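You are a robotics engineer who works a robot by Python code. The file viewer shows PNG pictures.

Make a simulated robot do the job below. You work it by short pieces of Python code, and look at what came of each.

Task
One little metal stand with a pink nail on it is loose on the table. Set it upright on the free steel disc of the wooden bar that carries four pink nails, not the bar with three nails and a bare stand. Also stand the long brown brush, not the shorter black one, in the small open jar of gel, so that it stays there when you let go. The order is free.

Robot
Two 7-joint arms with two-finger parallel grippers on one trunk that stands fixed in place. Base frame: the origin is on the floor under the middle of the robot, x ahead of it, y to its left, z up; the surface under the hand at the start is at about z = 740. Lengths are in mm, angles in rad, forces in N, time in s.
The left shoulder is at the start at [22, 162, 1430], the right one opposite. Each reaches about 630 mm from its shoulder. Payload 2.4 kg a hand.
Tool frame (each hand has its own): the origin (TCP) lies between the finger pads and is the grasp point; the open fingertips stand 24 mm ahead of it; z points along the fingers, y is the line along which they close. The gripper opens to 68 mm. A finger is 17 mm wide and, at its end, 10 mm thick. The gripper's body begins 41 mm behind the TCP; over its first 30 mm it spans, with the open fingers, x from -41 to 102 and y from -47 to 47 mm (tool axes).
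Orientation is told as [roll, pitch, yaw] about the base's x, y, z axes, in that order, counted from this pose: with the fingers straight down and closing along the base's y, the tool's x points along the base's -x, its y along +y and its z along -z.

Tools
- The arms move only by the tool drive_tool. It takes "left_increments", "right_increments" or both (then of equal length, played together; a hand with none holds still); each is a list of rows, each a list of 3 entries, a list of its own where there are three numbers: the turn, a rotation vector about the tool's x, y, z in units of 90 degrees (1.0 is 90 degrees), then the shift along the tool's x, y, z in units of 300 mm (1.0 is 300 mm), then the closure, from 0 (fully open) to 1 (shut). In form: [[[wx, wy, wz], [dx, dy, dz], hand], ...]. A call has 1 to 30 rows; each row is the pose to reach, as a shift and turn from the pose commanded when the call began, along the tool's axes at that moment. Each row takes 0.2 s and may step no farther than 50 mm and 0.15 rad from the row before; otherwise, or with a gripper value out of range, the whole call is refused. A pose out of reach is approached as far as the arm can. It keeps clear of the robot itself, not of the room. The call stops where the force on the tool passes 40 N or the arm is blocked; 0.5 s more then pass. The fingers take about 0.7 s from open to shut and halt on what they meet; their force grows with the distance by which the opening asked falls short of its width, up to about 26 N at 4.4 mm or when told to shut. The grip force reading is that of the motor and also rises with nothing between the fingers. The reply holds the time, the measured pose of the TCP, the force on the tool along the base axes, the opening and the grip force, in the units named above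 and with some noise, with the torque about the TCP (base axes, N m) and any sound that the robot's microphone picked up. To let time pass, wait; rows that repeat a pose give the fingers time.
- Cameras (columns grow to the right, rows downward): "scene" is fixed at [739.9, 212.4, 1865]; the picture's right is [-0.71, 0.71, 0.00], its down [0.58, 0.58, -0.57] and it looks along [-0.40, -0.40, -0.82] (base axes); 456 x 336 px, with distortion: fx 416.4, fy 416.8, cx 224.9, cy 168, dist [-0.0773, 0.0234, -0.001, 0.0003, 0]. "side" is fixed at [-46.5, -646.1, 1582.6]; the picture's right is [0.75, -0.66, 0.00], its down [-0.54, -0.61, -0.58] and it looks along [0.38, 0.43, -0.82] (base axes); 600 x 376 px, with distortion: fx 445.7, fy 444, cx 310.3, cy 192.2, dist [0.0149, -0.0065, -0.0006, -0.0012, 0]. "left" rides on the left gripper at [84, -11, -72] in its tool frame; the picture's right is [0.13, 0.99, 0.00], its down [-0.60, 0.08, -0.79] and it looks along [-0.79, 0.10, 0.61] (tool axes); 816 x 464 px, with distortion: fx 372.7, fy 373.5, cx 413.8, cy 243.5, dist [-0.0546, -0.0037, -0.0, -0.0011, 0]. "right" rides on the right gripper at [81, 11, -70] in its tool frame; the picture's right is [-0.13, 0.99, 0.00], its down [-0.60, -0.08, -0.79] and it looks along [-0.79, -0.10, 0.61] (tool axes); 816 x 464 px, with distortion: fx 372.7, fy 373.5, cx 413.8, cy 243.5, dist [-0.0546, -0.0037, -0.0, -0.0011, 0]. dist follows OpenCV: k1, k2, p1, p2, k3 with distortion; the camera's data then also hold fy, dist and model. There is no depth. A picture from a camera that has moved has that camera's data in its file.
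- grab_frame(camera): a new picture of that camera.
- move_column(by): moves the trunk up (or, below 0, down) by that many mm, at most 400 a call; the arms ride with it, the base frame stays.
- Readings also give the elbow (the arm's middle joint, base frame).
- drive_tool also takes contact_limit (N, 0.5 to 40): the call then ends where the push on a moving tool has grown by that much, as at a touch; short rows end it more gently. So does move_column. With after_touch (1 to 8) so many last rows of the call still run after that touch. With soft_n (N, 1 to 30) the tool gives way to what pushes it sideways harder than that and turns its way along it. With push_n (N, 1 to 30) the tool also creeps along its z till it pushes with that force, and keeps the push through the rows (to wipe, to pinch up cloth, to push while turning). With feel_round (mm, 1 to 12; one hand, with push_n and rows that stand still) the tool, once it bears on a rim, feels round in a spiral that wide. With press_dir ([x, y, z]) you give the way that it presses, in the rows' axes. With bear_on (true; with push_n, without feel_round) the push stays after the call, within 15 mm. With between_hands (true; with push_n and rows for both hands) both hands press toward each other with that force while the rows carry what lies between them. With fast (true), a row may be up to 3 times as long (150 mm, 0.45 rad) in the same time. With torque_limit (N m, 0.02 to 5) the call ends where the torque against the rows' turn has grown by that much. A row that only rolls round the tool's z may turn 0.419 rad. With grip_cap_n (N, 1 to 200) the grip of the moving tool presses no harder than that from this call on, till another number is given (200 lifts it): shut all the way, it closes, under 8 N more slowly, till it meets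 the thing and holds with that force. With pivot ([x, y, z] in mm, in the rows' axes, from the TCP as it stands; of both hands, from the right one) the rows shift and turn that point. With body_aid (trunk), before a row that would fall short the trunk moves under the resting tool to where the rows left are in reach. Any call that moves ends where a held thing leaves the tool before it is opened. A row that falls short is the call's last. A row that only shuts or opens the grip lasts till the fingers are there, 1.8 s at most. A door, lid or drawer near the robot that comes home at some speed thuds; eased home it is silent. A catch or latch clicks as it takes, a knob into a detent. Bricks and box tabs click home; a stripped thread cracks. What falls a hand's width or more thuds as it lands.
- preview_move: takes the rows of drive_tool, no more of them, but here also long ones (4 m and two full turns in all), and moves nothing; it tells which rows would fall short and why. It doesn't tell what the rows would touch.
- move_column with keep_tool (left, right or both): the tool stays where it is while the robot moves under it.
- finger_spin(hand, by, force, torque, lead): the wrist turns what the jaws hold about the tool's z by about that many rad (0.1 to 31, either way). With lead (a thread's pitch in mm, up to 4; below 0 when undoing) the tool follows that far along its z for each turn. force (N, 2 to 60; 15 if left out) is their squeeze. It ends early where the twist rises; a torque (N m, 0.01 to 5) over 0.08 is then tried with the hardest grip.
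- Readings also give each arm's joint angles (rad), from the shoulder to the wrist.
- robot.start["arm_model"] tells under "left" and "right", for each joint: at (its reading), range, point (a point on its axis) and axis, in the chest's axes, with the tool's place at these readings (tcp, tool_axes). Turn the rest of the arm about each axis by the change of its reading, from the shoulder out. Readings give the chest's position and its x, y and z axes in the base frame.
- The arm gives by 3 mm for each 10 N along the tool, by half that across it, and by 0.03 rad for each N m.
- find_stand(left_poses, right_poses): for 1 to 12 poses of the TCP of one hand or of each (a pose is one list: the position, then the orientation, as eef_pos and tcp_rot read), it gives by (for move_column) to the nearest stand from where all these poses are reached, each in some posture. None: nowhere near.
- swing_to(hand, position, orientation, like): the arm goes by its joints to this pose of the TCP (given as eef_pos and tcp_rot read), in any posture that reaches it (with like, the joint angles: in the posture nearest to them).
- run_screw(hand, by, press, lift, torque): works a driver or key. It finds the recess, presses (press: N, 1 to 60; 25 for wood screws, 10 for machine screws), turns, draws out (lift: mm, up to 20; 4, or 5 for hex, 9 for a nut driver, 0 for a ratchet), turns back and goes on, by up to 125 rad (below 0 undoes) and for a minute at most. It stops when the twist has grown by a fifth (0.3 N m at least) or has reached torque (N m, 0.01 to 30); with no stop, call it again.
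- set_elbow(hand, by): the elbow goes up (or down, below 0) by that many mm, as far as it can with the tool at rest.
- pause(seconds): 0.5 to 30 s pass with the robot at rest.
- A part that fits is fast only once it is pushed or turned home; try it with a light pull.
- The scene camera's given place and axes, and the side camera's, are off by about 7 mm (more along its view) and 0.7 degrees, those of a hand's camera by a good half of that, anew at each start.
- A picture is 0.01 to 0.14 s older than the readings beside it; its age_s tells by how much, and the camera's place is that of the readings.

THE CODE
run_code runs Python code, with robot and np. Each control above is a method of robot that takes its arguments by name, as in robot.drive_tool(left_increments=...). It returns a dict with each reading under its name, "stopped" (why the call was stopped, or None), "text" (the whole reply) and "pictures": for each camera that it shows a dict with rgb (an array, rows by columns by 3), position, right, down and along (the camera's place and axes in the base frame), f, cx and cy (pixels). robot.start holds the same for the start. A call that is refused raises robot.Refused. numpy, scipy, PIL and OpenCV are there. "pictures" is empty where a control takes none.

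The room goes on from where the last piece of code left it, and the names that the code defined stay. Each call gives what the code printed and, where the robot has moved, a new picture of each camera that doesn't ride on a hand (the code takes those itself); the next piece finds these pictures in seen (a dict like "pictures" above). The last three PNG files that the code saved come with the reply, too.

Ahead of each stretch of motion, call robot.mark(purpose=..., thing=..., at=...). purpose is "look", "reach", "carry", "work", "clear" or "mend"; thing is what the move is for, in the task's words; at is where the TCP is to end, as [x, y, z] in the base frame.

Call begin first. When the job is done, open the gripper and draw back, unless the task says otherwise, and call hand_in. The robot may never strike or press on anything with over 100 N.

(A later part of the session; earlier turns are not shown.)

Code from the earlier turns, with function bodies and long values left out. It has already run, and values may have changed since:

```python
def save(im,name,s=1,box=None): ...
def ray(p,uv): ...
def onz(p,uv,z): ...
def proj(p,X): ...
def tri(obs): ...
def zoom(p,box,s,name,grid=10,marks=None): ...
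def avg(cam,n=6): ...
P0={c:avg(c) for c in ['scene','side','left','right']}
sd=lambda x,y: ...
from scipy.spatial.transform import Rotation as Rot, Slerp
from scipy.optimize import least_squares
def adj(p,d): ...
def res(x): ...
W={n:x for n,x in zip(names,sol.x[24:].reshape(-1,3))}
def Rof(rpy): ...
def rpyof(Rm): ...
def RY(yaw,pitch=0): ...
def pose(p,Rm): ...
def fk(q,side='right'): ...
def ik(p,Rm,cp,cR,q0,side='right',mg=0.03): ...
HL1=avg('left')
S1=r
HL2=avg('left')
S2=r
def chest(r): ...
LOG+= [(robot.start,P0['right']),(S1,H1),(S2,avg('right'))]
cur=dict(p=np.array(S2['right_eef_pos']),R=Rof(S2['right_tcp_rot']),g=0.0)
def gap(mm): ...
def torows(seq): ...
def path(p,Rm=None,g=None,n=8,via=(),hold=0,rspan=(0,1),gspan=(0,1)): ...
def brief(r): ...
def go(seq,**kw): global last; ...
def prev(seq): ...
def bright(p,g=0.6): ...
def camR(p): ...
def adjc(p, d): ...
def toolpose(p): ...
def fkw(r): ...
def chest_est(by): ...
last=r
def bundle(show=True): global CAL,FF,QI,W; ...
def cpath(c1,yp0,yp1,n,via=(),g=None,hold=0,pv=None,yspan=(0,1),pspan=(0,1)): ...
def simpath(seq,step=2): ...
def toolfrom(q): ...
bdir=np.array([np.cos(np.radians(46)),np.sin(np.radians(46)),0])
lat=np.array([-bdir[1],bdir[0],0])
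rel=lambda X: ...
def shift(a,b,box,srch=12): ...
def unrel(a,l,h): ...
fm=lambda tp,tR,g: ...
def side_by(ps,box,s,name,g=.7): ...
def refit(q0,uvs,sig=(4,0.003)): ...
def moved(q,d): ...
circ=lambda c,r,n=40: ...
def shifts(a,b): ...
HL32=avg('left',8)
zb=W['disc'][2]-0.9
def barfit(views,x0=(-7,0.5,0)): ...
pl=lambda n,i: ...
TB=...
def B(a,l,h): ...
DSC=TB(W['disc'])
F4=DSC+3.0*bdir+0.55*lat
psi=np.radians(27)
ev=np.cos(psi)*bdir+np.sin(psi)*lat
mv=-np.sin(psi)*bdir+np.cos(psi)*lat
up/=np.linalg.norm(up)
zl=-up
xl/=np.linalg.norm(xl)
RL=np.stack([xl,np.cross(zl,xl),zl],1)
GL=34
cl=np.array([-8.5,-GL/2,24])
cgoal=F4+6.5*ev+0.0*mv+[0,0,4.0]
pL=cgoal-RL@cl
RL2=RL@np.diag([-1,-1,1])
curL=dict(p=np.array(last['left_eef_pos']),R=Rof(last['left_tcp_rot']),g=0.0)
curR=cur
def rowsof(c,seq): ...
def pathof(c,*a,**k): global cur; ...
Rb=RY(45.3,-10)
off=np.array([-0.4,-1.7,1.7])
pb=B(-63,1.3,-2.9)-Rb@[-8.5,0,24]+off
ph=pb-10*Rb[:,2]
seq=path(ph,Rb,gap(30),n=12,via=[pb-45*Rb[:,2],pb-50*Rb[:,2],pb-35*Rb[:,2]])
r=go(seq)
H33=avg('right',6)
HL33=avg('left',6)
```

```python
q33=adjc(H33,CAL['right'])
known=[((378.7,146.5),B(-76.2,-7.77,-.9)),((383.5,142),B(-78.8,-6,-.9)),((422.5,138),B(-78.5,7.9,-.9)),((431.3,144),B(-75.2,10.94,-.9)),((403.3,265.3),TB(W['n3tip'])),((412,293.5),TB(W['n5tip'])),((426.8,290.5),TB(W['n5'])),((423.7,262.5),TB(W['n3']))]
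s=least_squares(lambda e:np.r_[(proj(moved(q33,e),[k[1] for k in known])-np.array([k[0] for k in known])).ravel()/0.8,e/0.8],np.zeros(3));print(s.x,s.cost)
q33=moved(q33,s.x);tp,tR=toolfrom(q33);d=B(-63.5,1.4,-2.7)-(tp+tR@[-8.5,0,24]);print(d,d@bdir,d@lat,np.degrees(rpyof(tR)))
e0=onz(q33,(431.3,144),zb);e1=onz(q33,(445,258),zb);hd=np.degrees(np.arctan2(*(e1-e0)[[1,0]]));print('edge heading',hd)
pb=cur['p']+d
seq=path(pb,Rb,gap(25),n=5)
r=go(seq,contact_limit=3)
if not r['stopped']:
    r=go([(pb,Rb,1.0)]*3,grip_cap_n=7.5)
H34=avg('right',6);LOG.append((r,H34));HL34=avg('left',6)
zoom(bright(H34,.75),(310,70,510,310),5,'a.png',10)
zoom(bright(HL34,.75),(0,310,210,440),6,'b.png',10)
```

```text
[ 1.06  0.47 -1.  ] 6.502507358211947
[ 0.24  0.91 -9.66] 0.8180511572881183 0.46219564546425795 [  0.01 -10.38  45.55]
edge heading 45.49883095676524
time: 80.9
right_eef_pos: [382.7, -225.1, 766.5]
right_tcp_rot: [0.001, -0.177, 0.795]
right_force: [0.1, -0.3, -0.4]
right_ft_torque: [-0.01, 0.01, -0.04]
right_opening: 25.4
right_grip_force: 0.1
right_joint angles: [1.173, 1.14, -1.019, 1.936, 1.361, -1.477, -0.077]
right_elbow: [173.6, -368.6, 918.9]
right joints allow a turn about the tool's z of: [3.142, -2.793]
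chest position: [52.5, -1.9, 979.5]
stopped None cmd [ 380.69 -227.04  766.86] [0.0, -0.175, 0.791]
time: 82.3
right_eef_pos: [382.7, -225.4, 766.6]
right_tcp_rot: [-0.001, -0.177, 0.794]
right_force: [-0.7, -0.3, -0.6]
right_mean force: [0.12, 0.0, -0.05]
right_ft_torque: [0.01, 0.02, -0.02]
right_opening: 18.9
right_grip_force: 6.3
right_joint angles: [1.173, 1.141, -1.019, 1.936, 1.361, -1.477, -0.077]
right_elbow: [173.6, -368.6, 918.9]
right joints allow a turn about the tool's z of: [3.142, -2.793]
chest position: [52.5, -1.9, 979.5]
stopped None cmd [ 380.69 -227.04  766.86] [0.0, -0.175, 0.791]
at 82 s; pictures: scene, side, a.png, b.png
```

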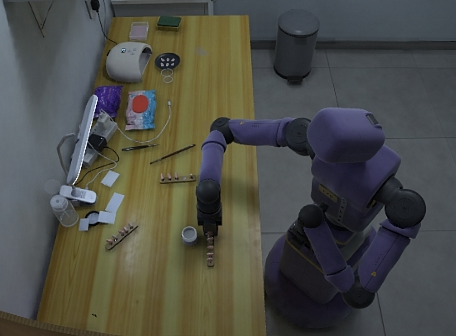

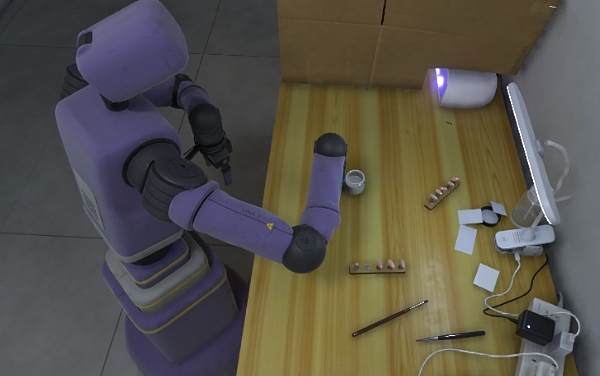

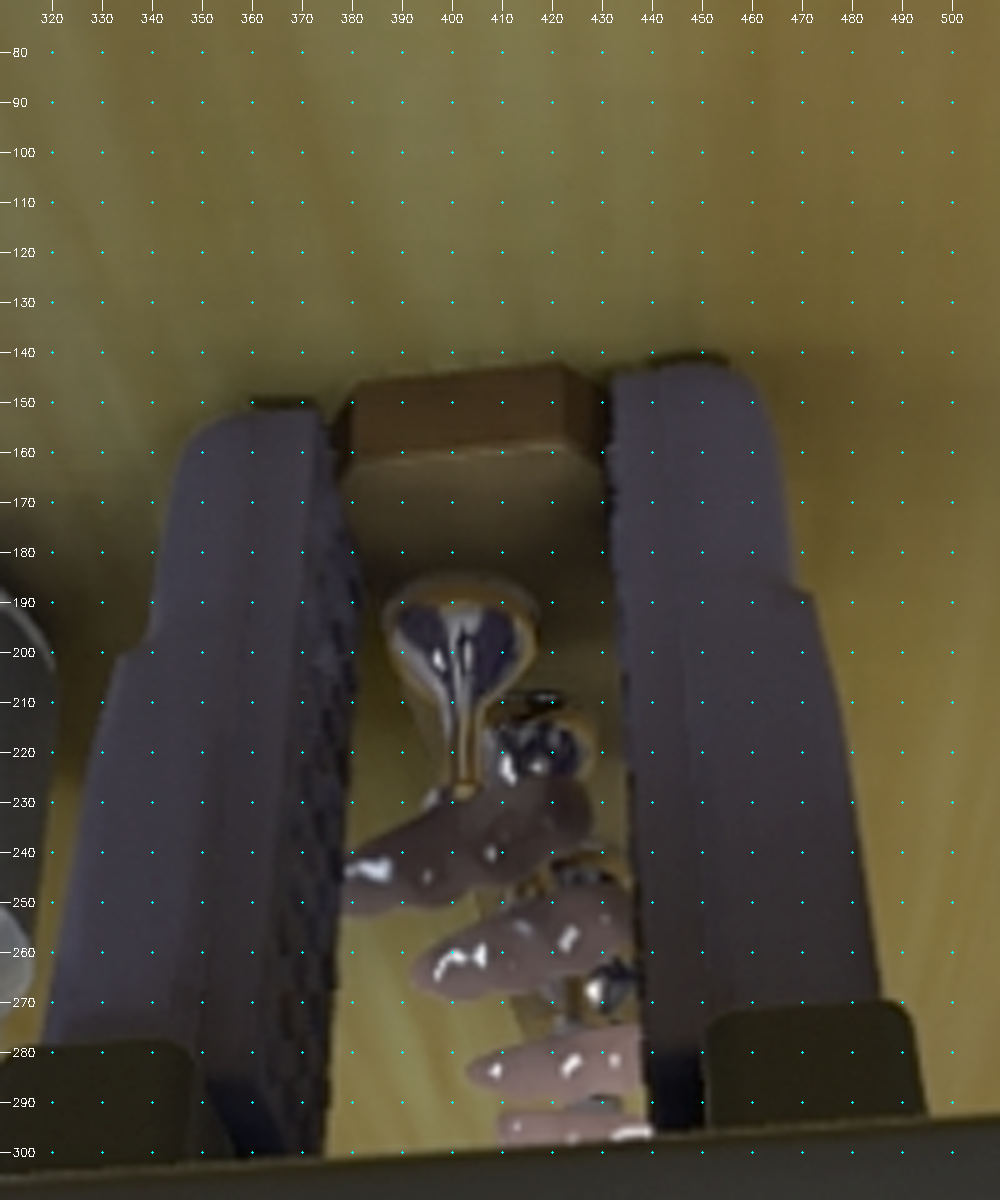

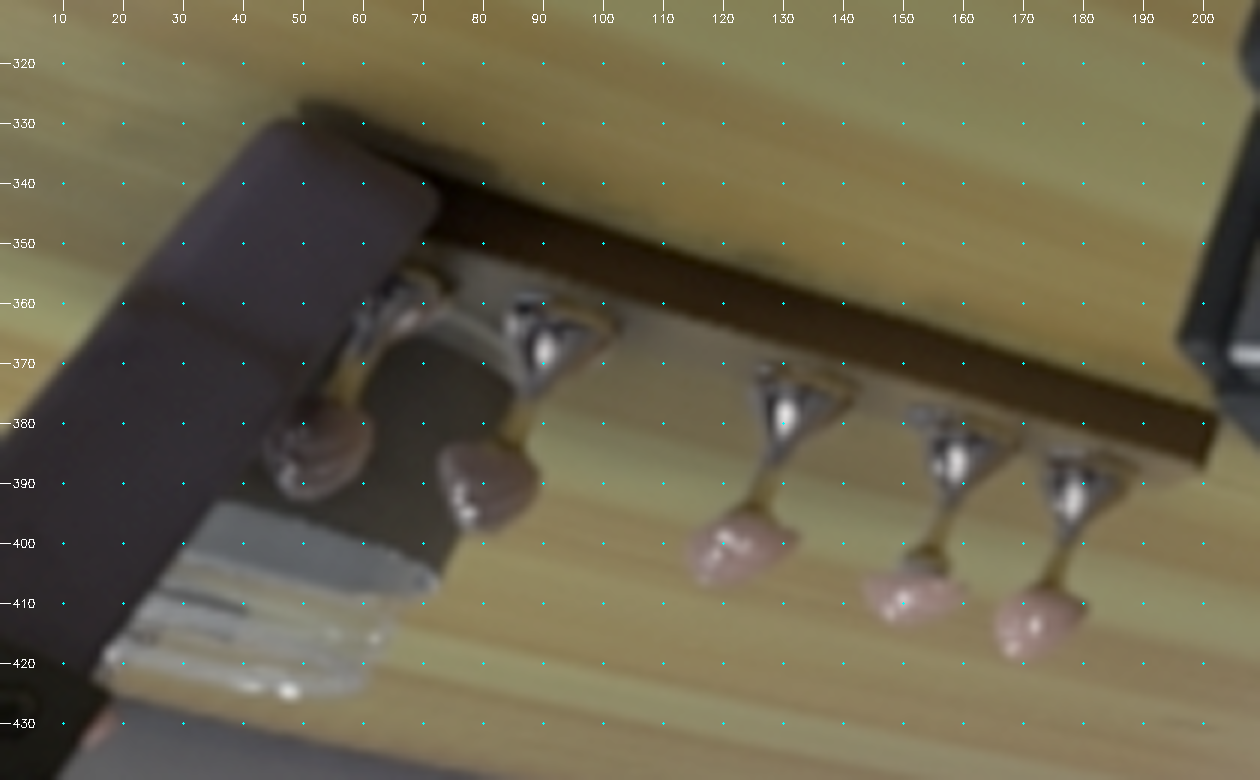

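```python
def goL(seq,**kw):
    global last
    r=robot.drive_tool(left_increments=rowsof(curL,seq),**kw);last=r
    curL['g']=seq[-1][2]
    if r['stopped']: curL['p']=np.array(r['left_eef_pos']);curL['R']=Rof(r['left_tcp_rot'])
    else: curL['p']=np.array(seq[-1][0],float);curL['R']=seq[-1][1]
    print(r['text']);return r
ph=pL+32*up+3*ev+2*mv
sl=pathof(curL,ph,RL,gap(GL),n=22,via=[[245,-5,830],[340,-60,835],ph+15*up],hold=1)
q=np.array(last['left_joint angles'])
for i,(p_,R_,g_) in enumerate(sl):
    q,e,el=ik(p_,R_,*chest(last),q,'left',mg=0)
    if i%3==0: print(p_.round(0),q,round(e,1),el.round(0),(p_+R_@[104,0,-68]).round(0))
t=robot.preview_move(left_increments=rowsof(curL,sl+[(pL+s*up,RL,gap(GL)) for s in(20,10,0)]+[(pL-5*ev,RL,gap(GL))]))['text'];print(t)
if 'every row is in reach' in t:
    robot.mark(purpose='mend',thing='metal stand with a pink nail',at=(pL-4*ev).round(1).tolist())
    r=goL(sl)
    HL35=avg('left',8);H35=avg('right',4);L35=r
    save(bright(HL35,.8),'a.png',1.4)
    zoom(bright(HL35,.7),(340,70,510,220),7,'b.png',10)
```

```text
[227.  -4. 759.] [ 1.14  0.25 -1.33  2.3   1.13 -2.01  1.86] 0.0 [266. 198. 843.] [123.  -3. 827.]
[236.  -7. 780.] [ 1.24  0.23 -1.31  2.3   1.21 -2.01  1.75] 0.0 [279. 193. 863.] [131.  10. 844.]
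[266. -22. 806.] [ 1.36  0.18 -1.26  2.2   1.24 -2.    1.41] 0.0 [292. 182. 888.] [166.  24. 863.]
[320. -53. 821.] [ 1.48  0.12 -1.28  1.94  1.19 -1.88  0.87] 0.0 [302. 167. 917.] [238.  25. 871.]
[380. -94. 822.] [ 1.6   0.02 -1.36  1.59  1.18 -1.63  0.3 ] 0.0 [306. 143. 942.] [328.  10. 867.]
[ 423. -125.  815.] [ 1.68 -0.08 -1.47  1.26  1.25 -1.39 -0.2 ] 0.0 [304. 117. 958.] [406. -10. 858.]
[ 440. -138.  808.] [ 1.69 -0.13 -1.52  1.11  1.32 -1.26 -0.54] 0.0 [302. 105. 961.] [449. -22. 851.]
[ 442. -140.  806.] [ 1.69 -0.13 -1.53  1.1   1.34 -1.22 -0.65] 0.0 [302. 105. 960.] [462. -26. 849.]
every row is in reach
time: 88.2
left_eef_pos: [440.0, -141.7, 807.2]
left_tcp_rot: [0.338, -0.189, -1.935]
left_force: [1.0, 0.6, 0.7]
left_ft_torque: [0.01, 0.0, 0.03]
left_opening: 33.1
left_grip_force: 0.1
left_joint angles: [1.674, -0.112, -1.494, 1.15, 1.293, -1.257, -0.623]
left_elbow: [301.0, 112.5, 956.9]
right_eef_pos: [382.8, -225.4, 766.6]
right_tcp_rot: [-0.001, -0.177, 0.794]
right_force: [-0.5, 0.0, 0.1]
right_ft_torque: [-0.02, 0.03, -0.04]
right_opening: 18.9
right_grip_force: 6.4
right_joint angles: [1.171, 1.141, -1.021, 1.939, 1.358, -1.477, -0.073]
right_elbow: [173.3, -369.5, 920.1]
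left joints allow a turn about the tool's z of: [2.269, -2.443]
trunk travel left (down, up): [-192.0, 658.0]
chest position: [52.5, -3.2, 978.0]
chest axes: [[0.9804, 0.0004, -0.197], [0.0, 1.0, 0.0023], [0.197, -0.0023, 0.9804]]
at 88 s; pictures: scene, side, a.png, b.png
```

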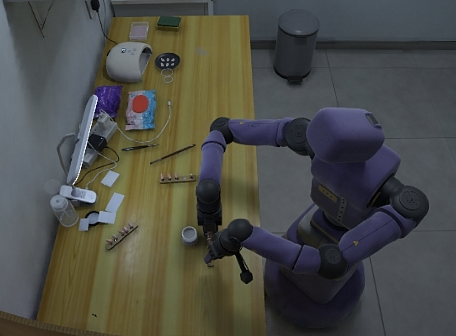

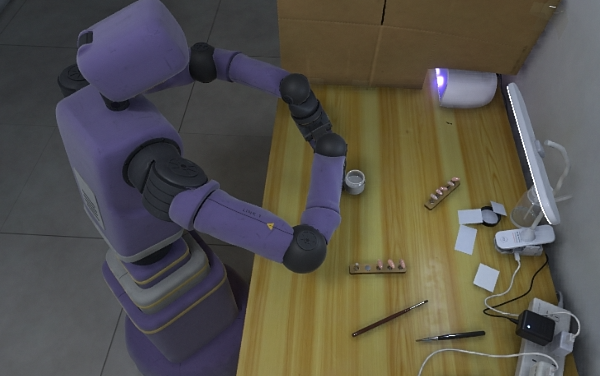

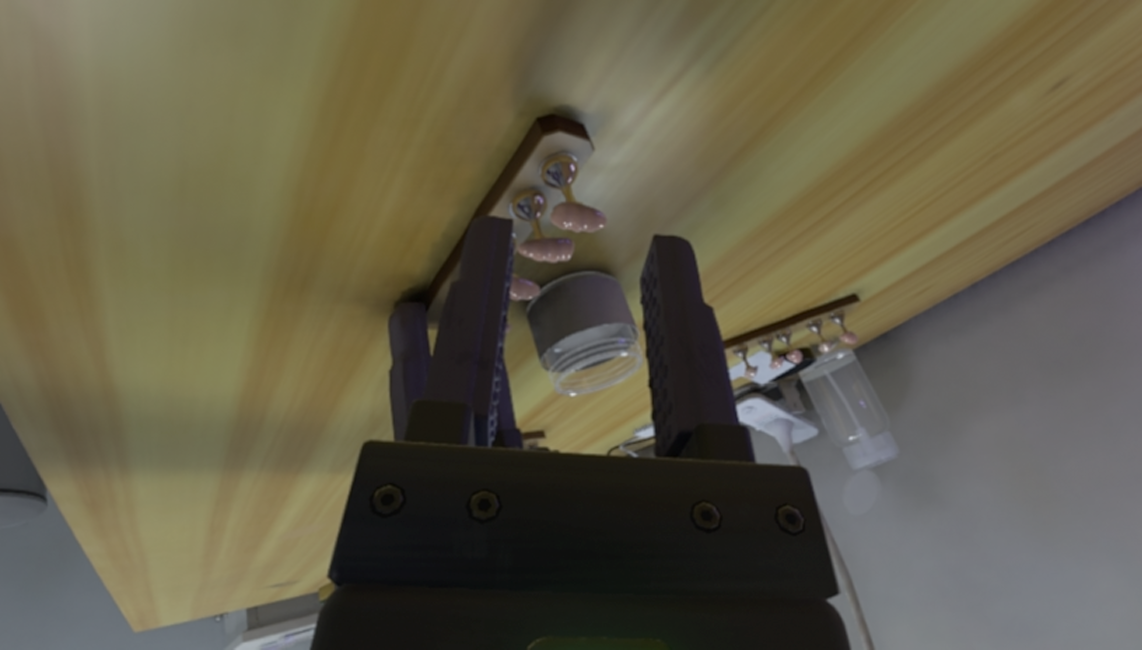

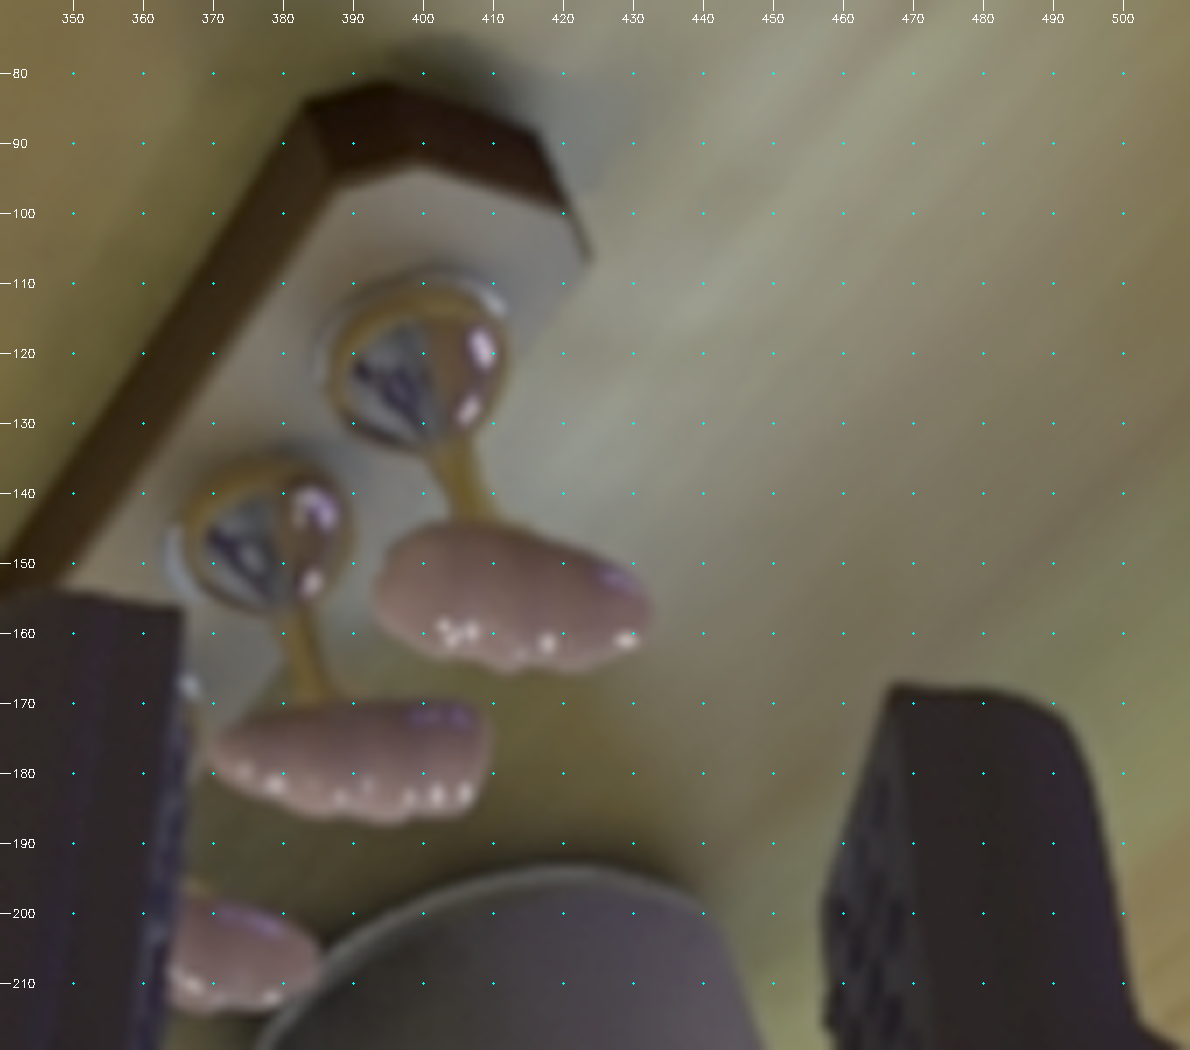

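```python
zoom(bright(HL1,.55),(270,135,560,225),4,'a.png',10)
zoom(bright(H35,.7),(350,220,500,310),8,'b.png',10)
```

```text
at 88 s; pictures: a.png, b.png
```

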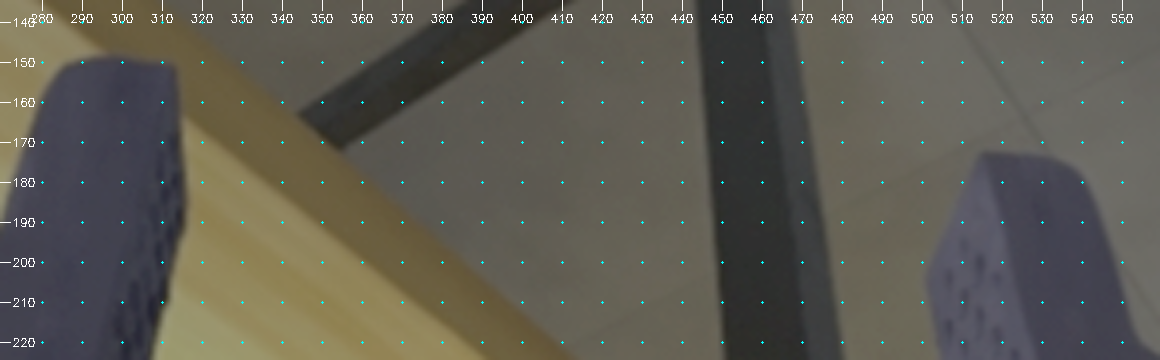

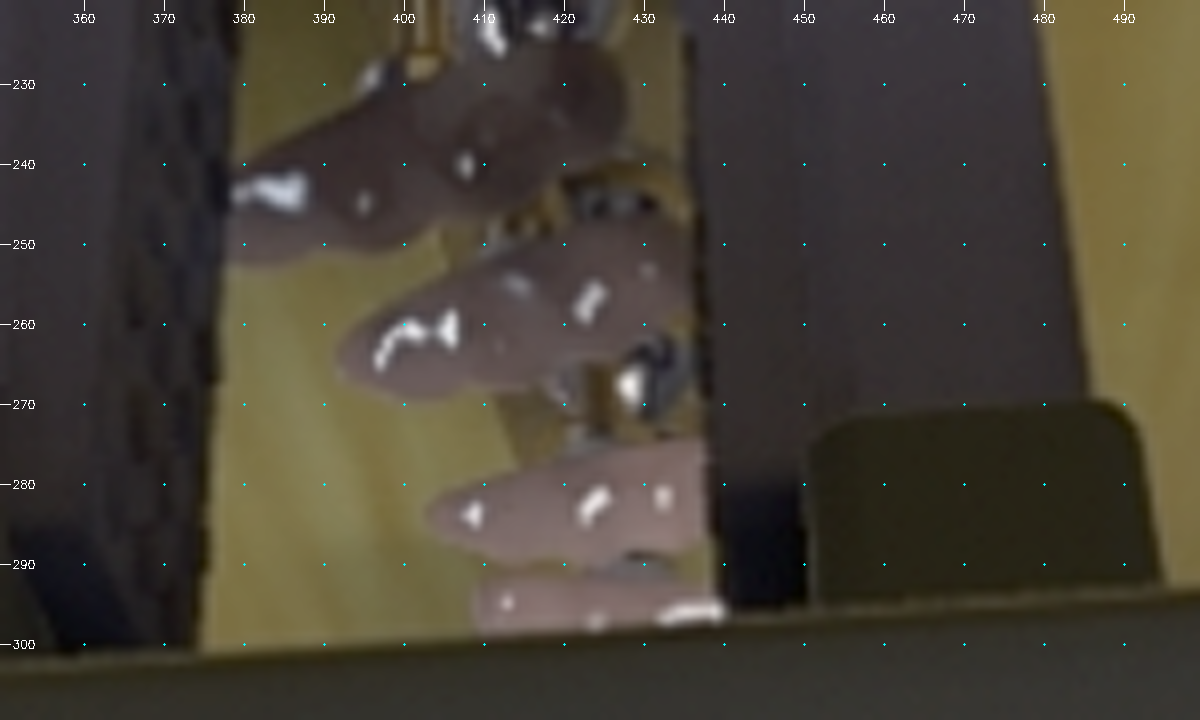

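```python
MrL=Rot.from_matrix([Rof(rr['left_tcp_rot']).T@camR(p) for rr,p in[(robot.start,P0['left']),(S1,HL1),(S2,HL2),(L35,HL35)]]).mean().as_matrix()
TL=dict(HL35);TL['position']=np.array([84.,-11,-72]);TL['right'],TL['down'],TL['along']=MrL.T
fl=[((1,-34.05),(313.5,150.5)),((1,34.05),(514.7,172.5)),((-1,-34.05),(316,185)),((-1,34.05),(501,204.5)),((1,-16.55),(365.8,156.2)),((1,16.55),(466.6,167.2)),((-1,16.55),(456.7,199.5))]
f=lambda e:np.r_[(proj(adjc(TL,e),[[(8.5+FF[0])*s,y+np.sign(y)*FF[2],24+FF[1]] for (s,y),uv in fl])-np.array([uv for _,uv in fl])).ravel()/0.7,(e[:3]-CAL['left'][:3])/2,(e[3:]-CAL['left'][3:])/0.002]
s=least_squares(f,CAL['left'],x_scale='jac');print(s.x[:3],np.degrees(s.x[3:]),s.cost,CAL['left'][:3]);CL=s.x;tcamL=adjc(TL,CL)
def toolL(q):
    Rt=camR(q)@camR(tcamL).T;return q['position']-Rt@tcamL['position'],Rt
def pnpL(p,known,sg=2.0):
    q=adjc(p,CL)
    s=least_squares(lambda e:np.r_[(proj(adjc(q,e),[k[1] for k in known])-np.array([k[0] for k in known])).ravel()/0.8,e[:3]/sg,e[3:]/0.002],np.zeros(6),x_scale='jac',loss='soft_l1')
    print('pnp',camR(q)@s.x[:3],round(s.cost,1),s.fun[:-6].round(1));return adjc(q,s.x)
emh=lambda X:np.array([(X-F4)@ev,(X-F4)@mv,(X-F4)[2]])
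q35=pnpL(HL35,[((387.7,97),TB(W['barc'])),((412.3,154.8),TB(W['n5'])),((433,158),TB(W['n5tip'])),((385.7,208),TB(W['n3tip'])),((425,263.5),W['jarrim']),((377.8,145.5),F4+[0,0,1.5])])
tp,tR=toolL(q35);clv=np.array([-8.5,-16.55,24]);print('corner',emh(tp+tR@clv),'cmd',emh(curL['p']+RL@clv),np.degrees(rpyof(tR)))
f4=onz(q35,(377.8,145.5),F4[2]+1.5);f5=onz(q35,(399.3,122),F4[2]+1.5);print(emh(f4),emh(f5),rel(f5)-rel(f4),rel(f5)-rel(DSC))
print('nail4 tip',emh(onz(q35,(369.5,177),F4[2]+20.5)),'n5 back',emh(onz(q35,(393,154),F4[2]+19)))
zoom(bright(HL35,.7),(345,90,435,190),11,'b.png',5,proj(q35,circ(DSC,5.5)+circ(F4+[0,0,1.5],5.5)))
```

```text
[-0.01 -0.68 -6.97] [ 0.28  0.06 -0.21] 2.695022573743022 [-0.44 -0.22 -6.93]
pnp [0.72 1.44 2.96] 9.8 [ 1.  -2.7 -0.   1.5 -2.2  1.8 -1.1 -1.7  0.6  1.6  0.8 -0.5]
corner [16.27 14.27 35.08] cmd [15.81 11.79 33.81] [  19.43  -10.87 -110.8 ]
[-0.23  0.29  1.5 ] [12.89 -8.62  1.5 ] [15.74 -1.99  0.  ] [18.4  -1.28  1.5 ]
nail4 tip [ 3.85  9.1  20.5 ] n5 back [14.52 -0.68 19.  ]
at 88 s; pictures: b.png
```

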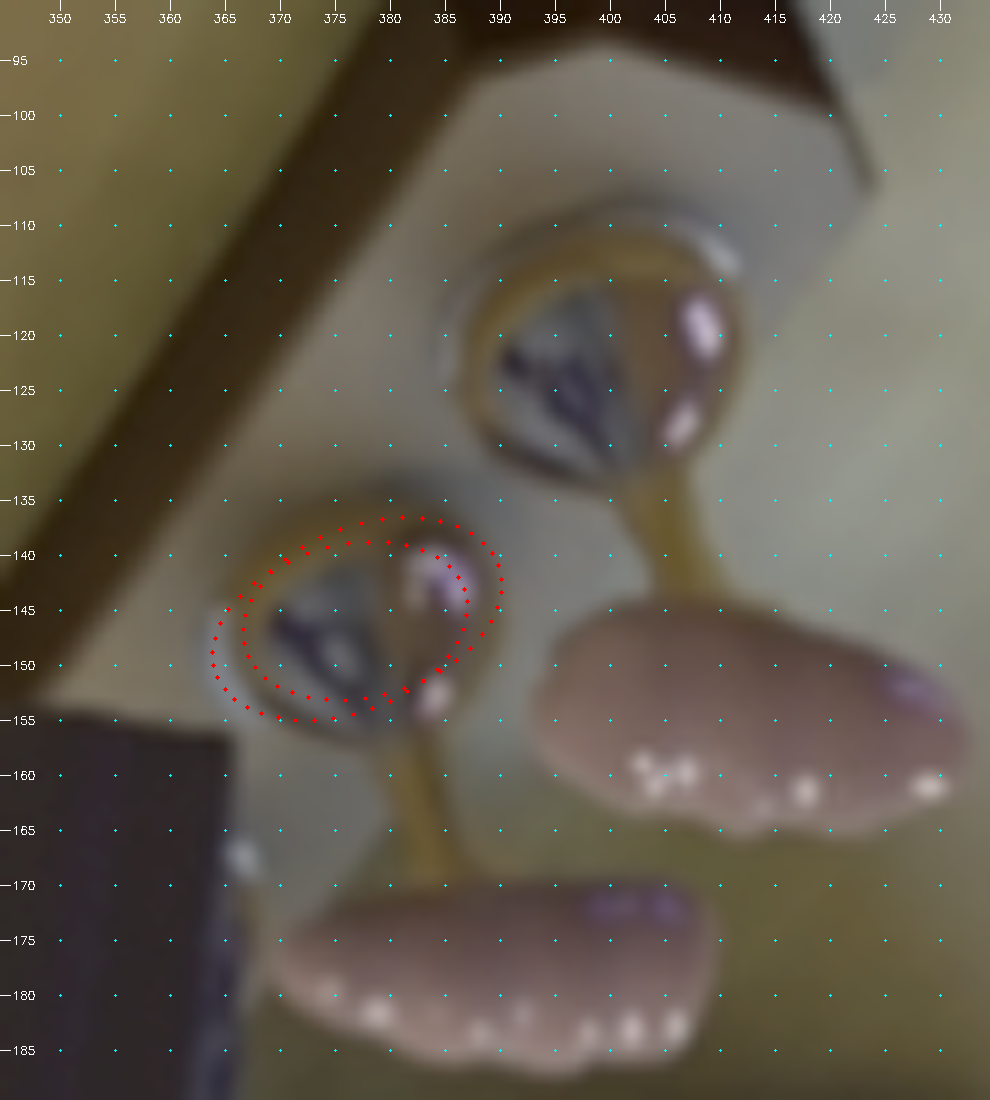

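```python
def EMH(e,m,h): return e*ev+m*mv+np.array([0,0,h])
d=EMH(9.7,3.3,12.5)-EMH(16.2,13.8,34.5)
r=goL(pathof(curL,curL['p']+d,RL,None,n=7),contact_limit=3)
HL36=avg('left',8);H36=avg('right',4);L36=r
zoom(bright(HL36,.7),(345,110,445,240),9,'a.png',5)
zoom(bright(H36,.7),(350,220,500,310),8,'b.png',10)
print(emh(toolL(adjc(HL36,CL))[0]+RL@clv),emh(toolL(adjc(HL35,CL))[0]+RL@clv))
```

```text
time: 89.9
left_eef_pos: [450.0, -150.1, 784.9]
left_tcp_rot: [0.336, -0.189, -1.935]
left_force: [-0.8, 0.2, 0.9]
left_ft_torque: [-0.01, -0.02, 0.02]
left_opening: 33.1
left_grip_force: 0.0
left_joint angles: [1.623, -0.183, -1.51, 0.998, 1.278, -1.201, -0.7]
left_elbow: [295.0, 92.3, 945.5]
right_eef_pos: [382.8, -225.4, 766.6]
right_tcp_rot: [-0.001, -0.177, 0.794]
right_force: [-0.2, 1.1, 0.4]
right_ft_torque: [0.0, 0.0, -0.01]
right_opening: 18.9
right_grip_force: 6.7
right_joint angles: [1.171, 1.141, -1.021, 1.941, 1.358, -1.477, -0.073]
right_elbow: [173.3, -369.5, 920.1]
left joints allow a turn about the tool's z of: [2.269, -2.618]
trunk travel left (down, up): [-192.0, 658.0]
chest position: [52.6, -3.3, 978.0]
chest axes: [[0.9804, 0.0005, -0.197], [0.0, 1.0, 0.0025], [0.197, -0.0024, 0.9804]]
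[ 8.45 -0.22  8.47] [14.76 14.57 32.04]
at 90 s; pictures: scene, side, a.png, b.png
```

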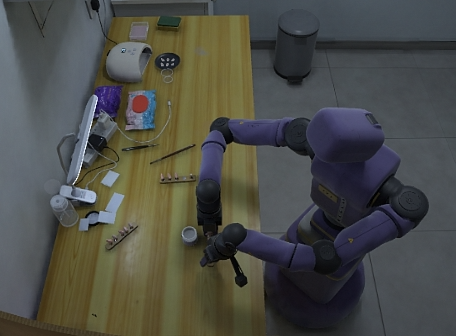

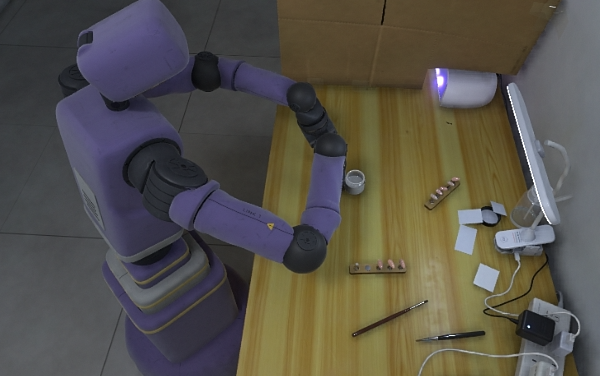

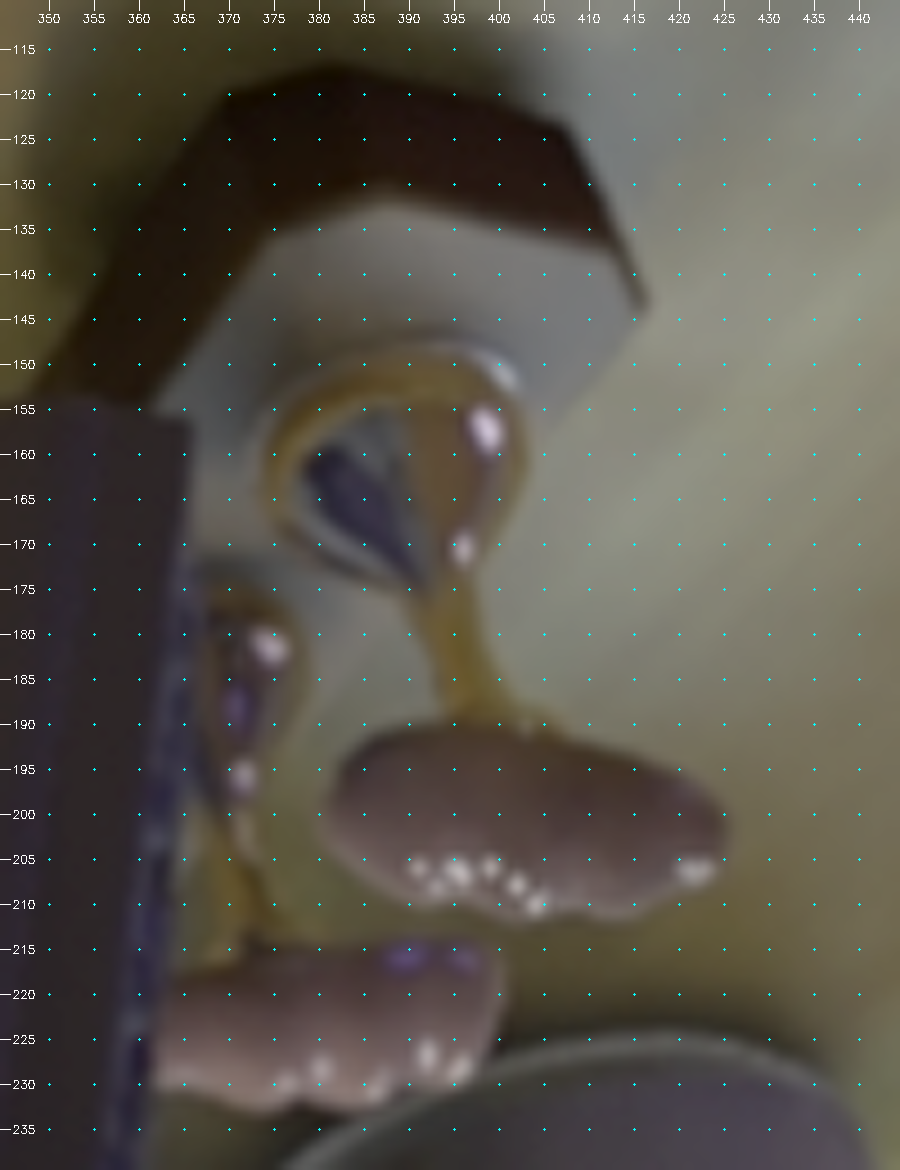

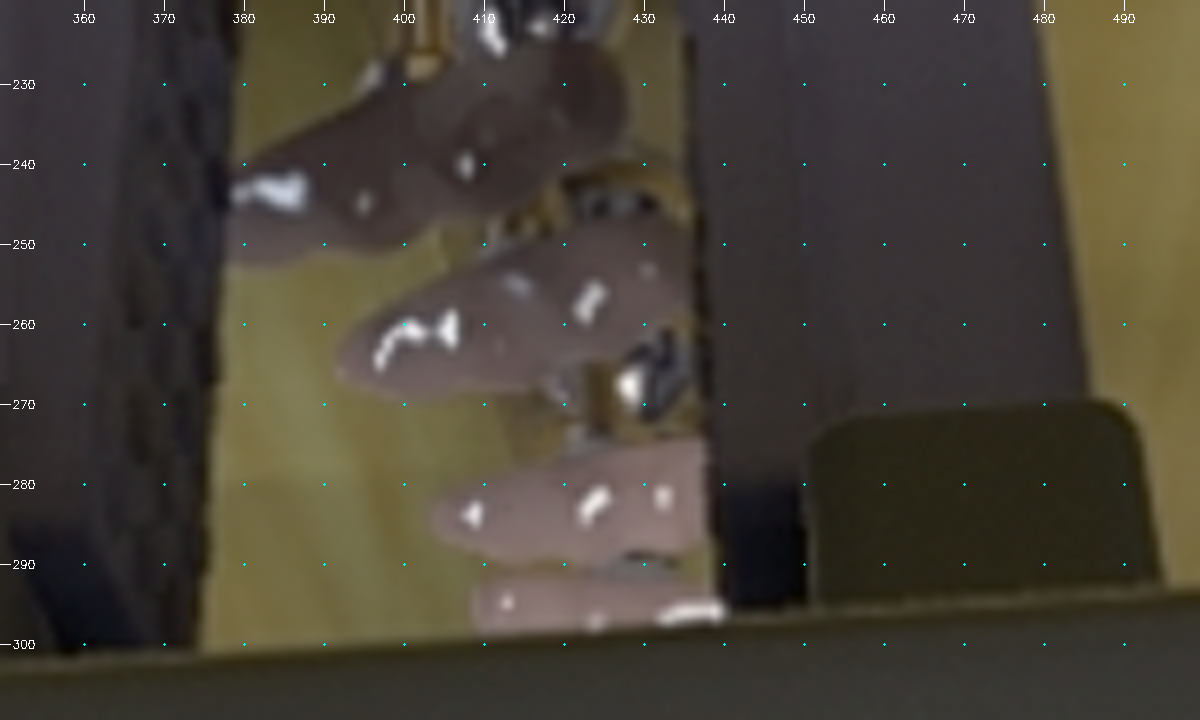

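```python
js=shift(HL35,dict(rgb=np.roll(HL36['rgb'],-36,0)),(385,235,462,288),14);print(js)
zoom(bright(HL36,.7),(360,215,480,330),8,'a.png',5)
zoom(bright(HL35,.7),(360,180,480,295),8,'b.png',5)
k36=[((374.3,135.8),TB(W['barc'])),((402.5,200.5),TB(W['n5'])),((425.7,203),TB(W['n5tip'])),((388.3,162),f5),((365,187.5),F4+[0,0,1.5])]
q36=pnpL(HL36,k36);tp,tR=toolL(q36);print('corner',emh(tp+tR@clv),emh(tp+tR@[8.5,-16.55,24]))
```

```text
(array([-5.62, -0.88]), 0.76)
pnp [-1.66  1.25  1.52] 9.8 [ 0.5 -2.  -0.1  3.3 -1.7  3.4 -0.1 -0.1  0.5 -2.3]
corner [ 9.14  1.83 10.02] [25.79  0.69  6.83]
at 90 s; pictures: a.png, b.png
```

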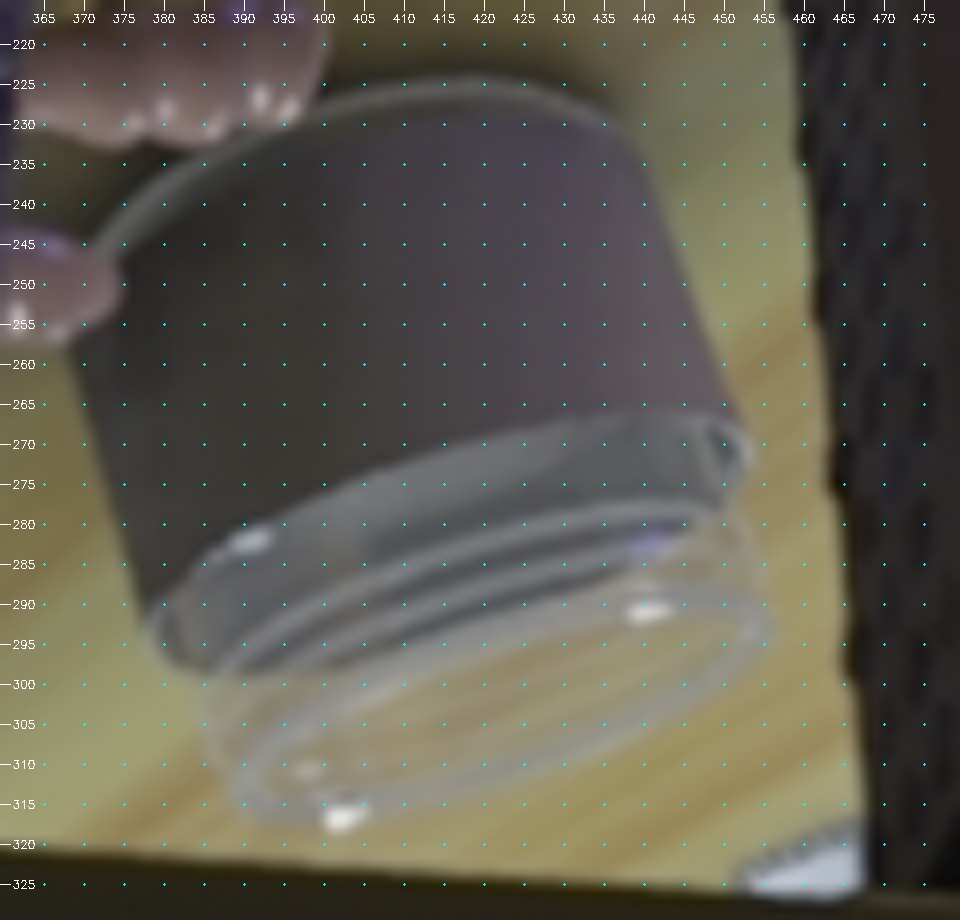

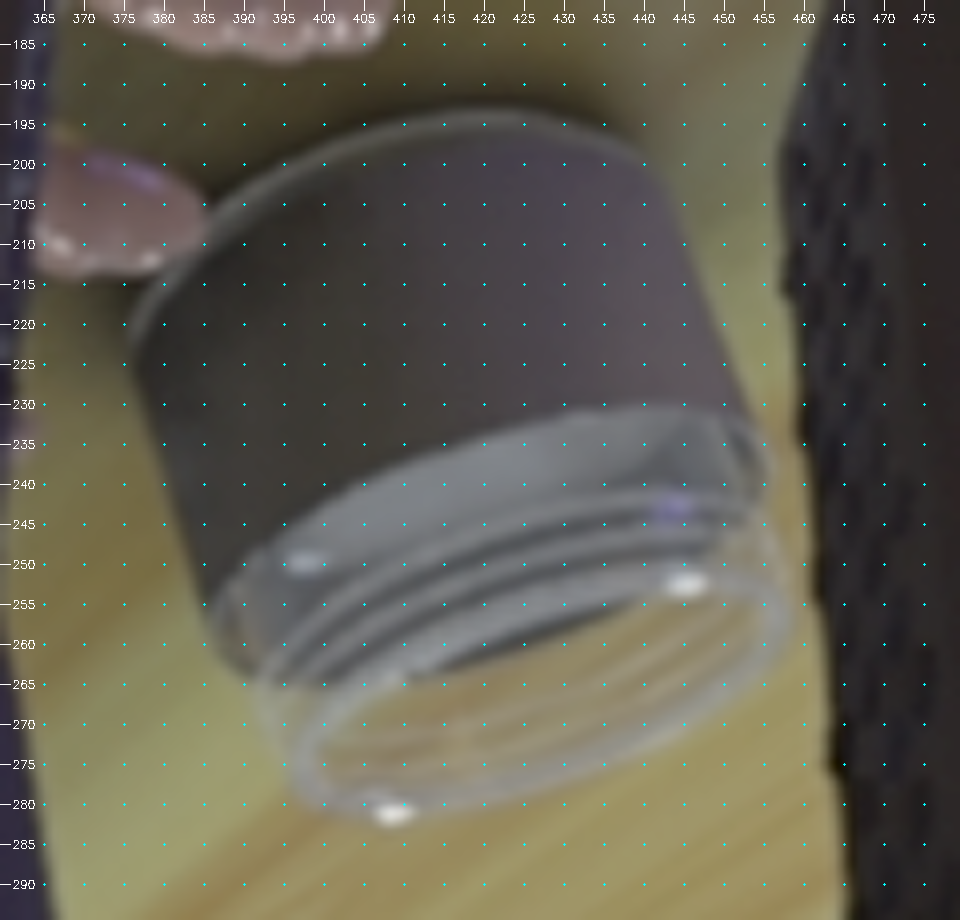

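```python
F5=TB(tri([(QI['R19'],(399.3,186.3)),(QI['R18'],(402,141)),(QI['L18'],(189.8,391.3))])[0]);print('F5',rel(F5)-rel(DSC))
for p,k in[(HL35,[((387.7,97),TB(W['barc'])),((427.2,266.3),W['jarrim']),((399.3,121.5),F5),((382.7,84.3),TB(W['barc'])*[1,1,0]+[0,0,W['standbase'][2]-1.2])]),
           (HL36,[((374.3,135.8),TB(W['barc'])),((422.3,302.7),W['jarrim']),((388.3,161),F5),((369,120),TB(W['barc'])*[1,1,0]+[0,0,W['standbase'][2]-1.2])])]:
    q=pnpL(p,k,2.5);tp,tR=toolL(q);print('corner',emh(tp+tR@clv),emh(tp+tR@[8.5,-16.55,24]))
    print('f4',emh(onz(q,(377.8,145) if p is HL35 else (365.3,185.5),F5[2])))
```

```text
F5 [18.88 -1.54  2.1 ]
pnp [1.4  0.61 1.82] 5.2 [-0.3 -1.2 -2.7  0.2  0.8  2.8  0.4 -0.2]
corner [15.69 13.46 33.89] [32.35 12.35 30.69]
f4 [1.71 0.1  2.1 ]
pnp [-1.29  2.01  2.16] 5.2 [-0.4 -1.8 -2.5  0.3  1.   1.8  0.3 -0. ]
corner [ 9.93  1.77 10.7 ] [26.59  0.62  7.49]
f4 [ 0.8  -0.01  2.1 ]
at 90 s; pictures: none, as the robot has not moved
```

```python
p0=curL['p'].copy()
wp=[(-0.2,-0.2,-1.0),(-0.5,-0.5,-2.6),(-0.9,-0.8,-4.2),(-1.3,-0.9,-5.3),(-2.0,-0.9,-5.8),(-3.0,-0.9,-5.8),(-4.0,-0.9,-5.8),(-4.8,-0.9,-5.8)]
r=goL([(p0+EMH(*w),RL,curL['g']) for w in wp],contact_limit=3)
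HL37=avg('left',8);H37=avg('right',4)
zoom(bright(HL37,.7),(345,115,445,245),9,'a.png',5)
zoom(bright(H37,.7),(350,220,500,310),8,'b.png',10)
print('bar',shift(HL36,HL37,(372,120,418,178),16),'n5',shift(HL36,HL37,(382,186,428,212),16),'n4',shift(HL36,HL37,(372,213,402,234),16),'jar',shift(HL36,HL37,(400,262,456,310),12))
print('R n2',shift(H36,H37,(392,245,434,270),6),'n4',shift(H36,H37,(406,289,436,297),4))
```

```text
time: 91.9
left_eef_pos: [449.9, -153.8, 780.1]
left_tcp_rot: [0.336, -0.189, -1.935]
left_force: [0.0, 0.5, -0.3]
left_ft_torque: [0.0, 0.05, -0.01]
left_opening: 33.1
left_grip_force: 0.1
left_joint angles: [1.613, -0.202, -1.513, 0.969, 1.269, -1.189, -0.707]
left_elbow: [293.6, 89.4, 943.7]
right_eef_pos: [382.8, -225.4, 766.6]
right_tcp_rot: [-0.001, -0.177, 0.794]
right_force: [0.4, 0.4, -0.5]
right_ft_torque: [0.0, 0.07, 0.0]
right_opening: 18.9
right_grip_force: 5.9
right_joint angles: [1.171, 1.141, -1.021, 1.939, 1.358, -1.477, -0.073]
right_elbow: [173.3, -369.5, 920.1]
left joints allow a turn about the tool's z of: [2.269, -2.618]
trunk travel left (down, up): [-192.0, 658.0]
chest position: [52.5, -3.3, 978.0]
chest axes: [[0.9804, 0.0005, -0.197], [0.0, 1.0, 0.0025], [0.197, -0.0024, 0.9804]]
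bar (array([2.12, 3.62]), 0.97) n5 (array([2.38, 6.38]), 0.93) n4 (array([1.75, 7.25]), 0.93) jar (array([2.5 , 6.12]), 0.99)
R n2 (array([0., 0.]), 0.99) n4 (array([-0.5 , -0.12]), 0.94)
at 92 s; pictures: scene, side, a.png, b.png
```

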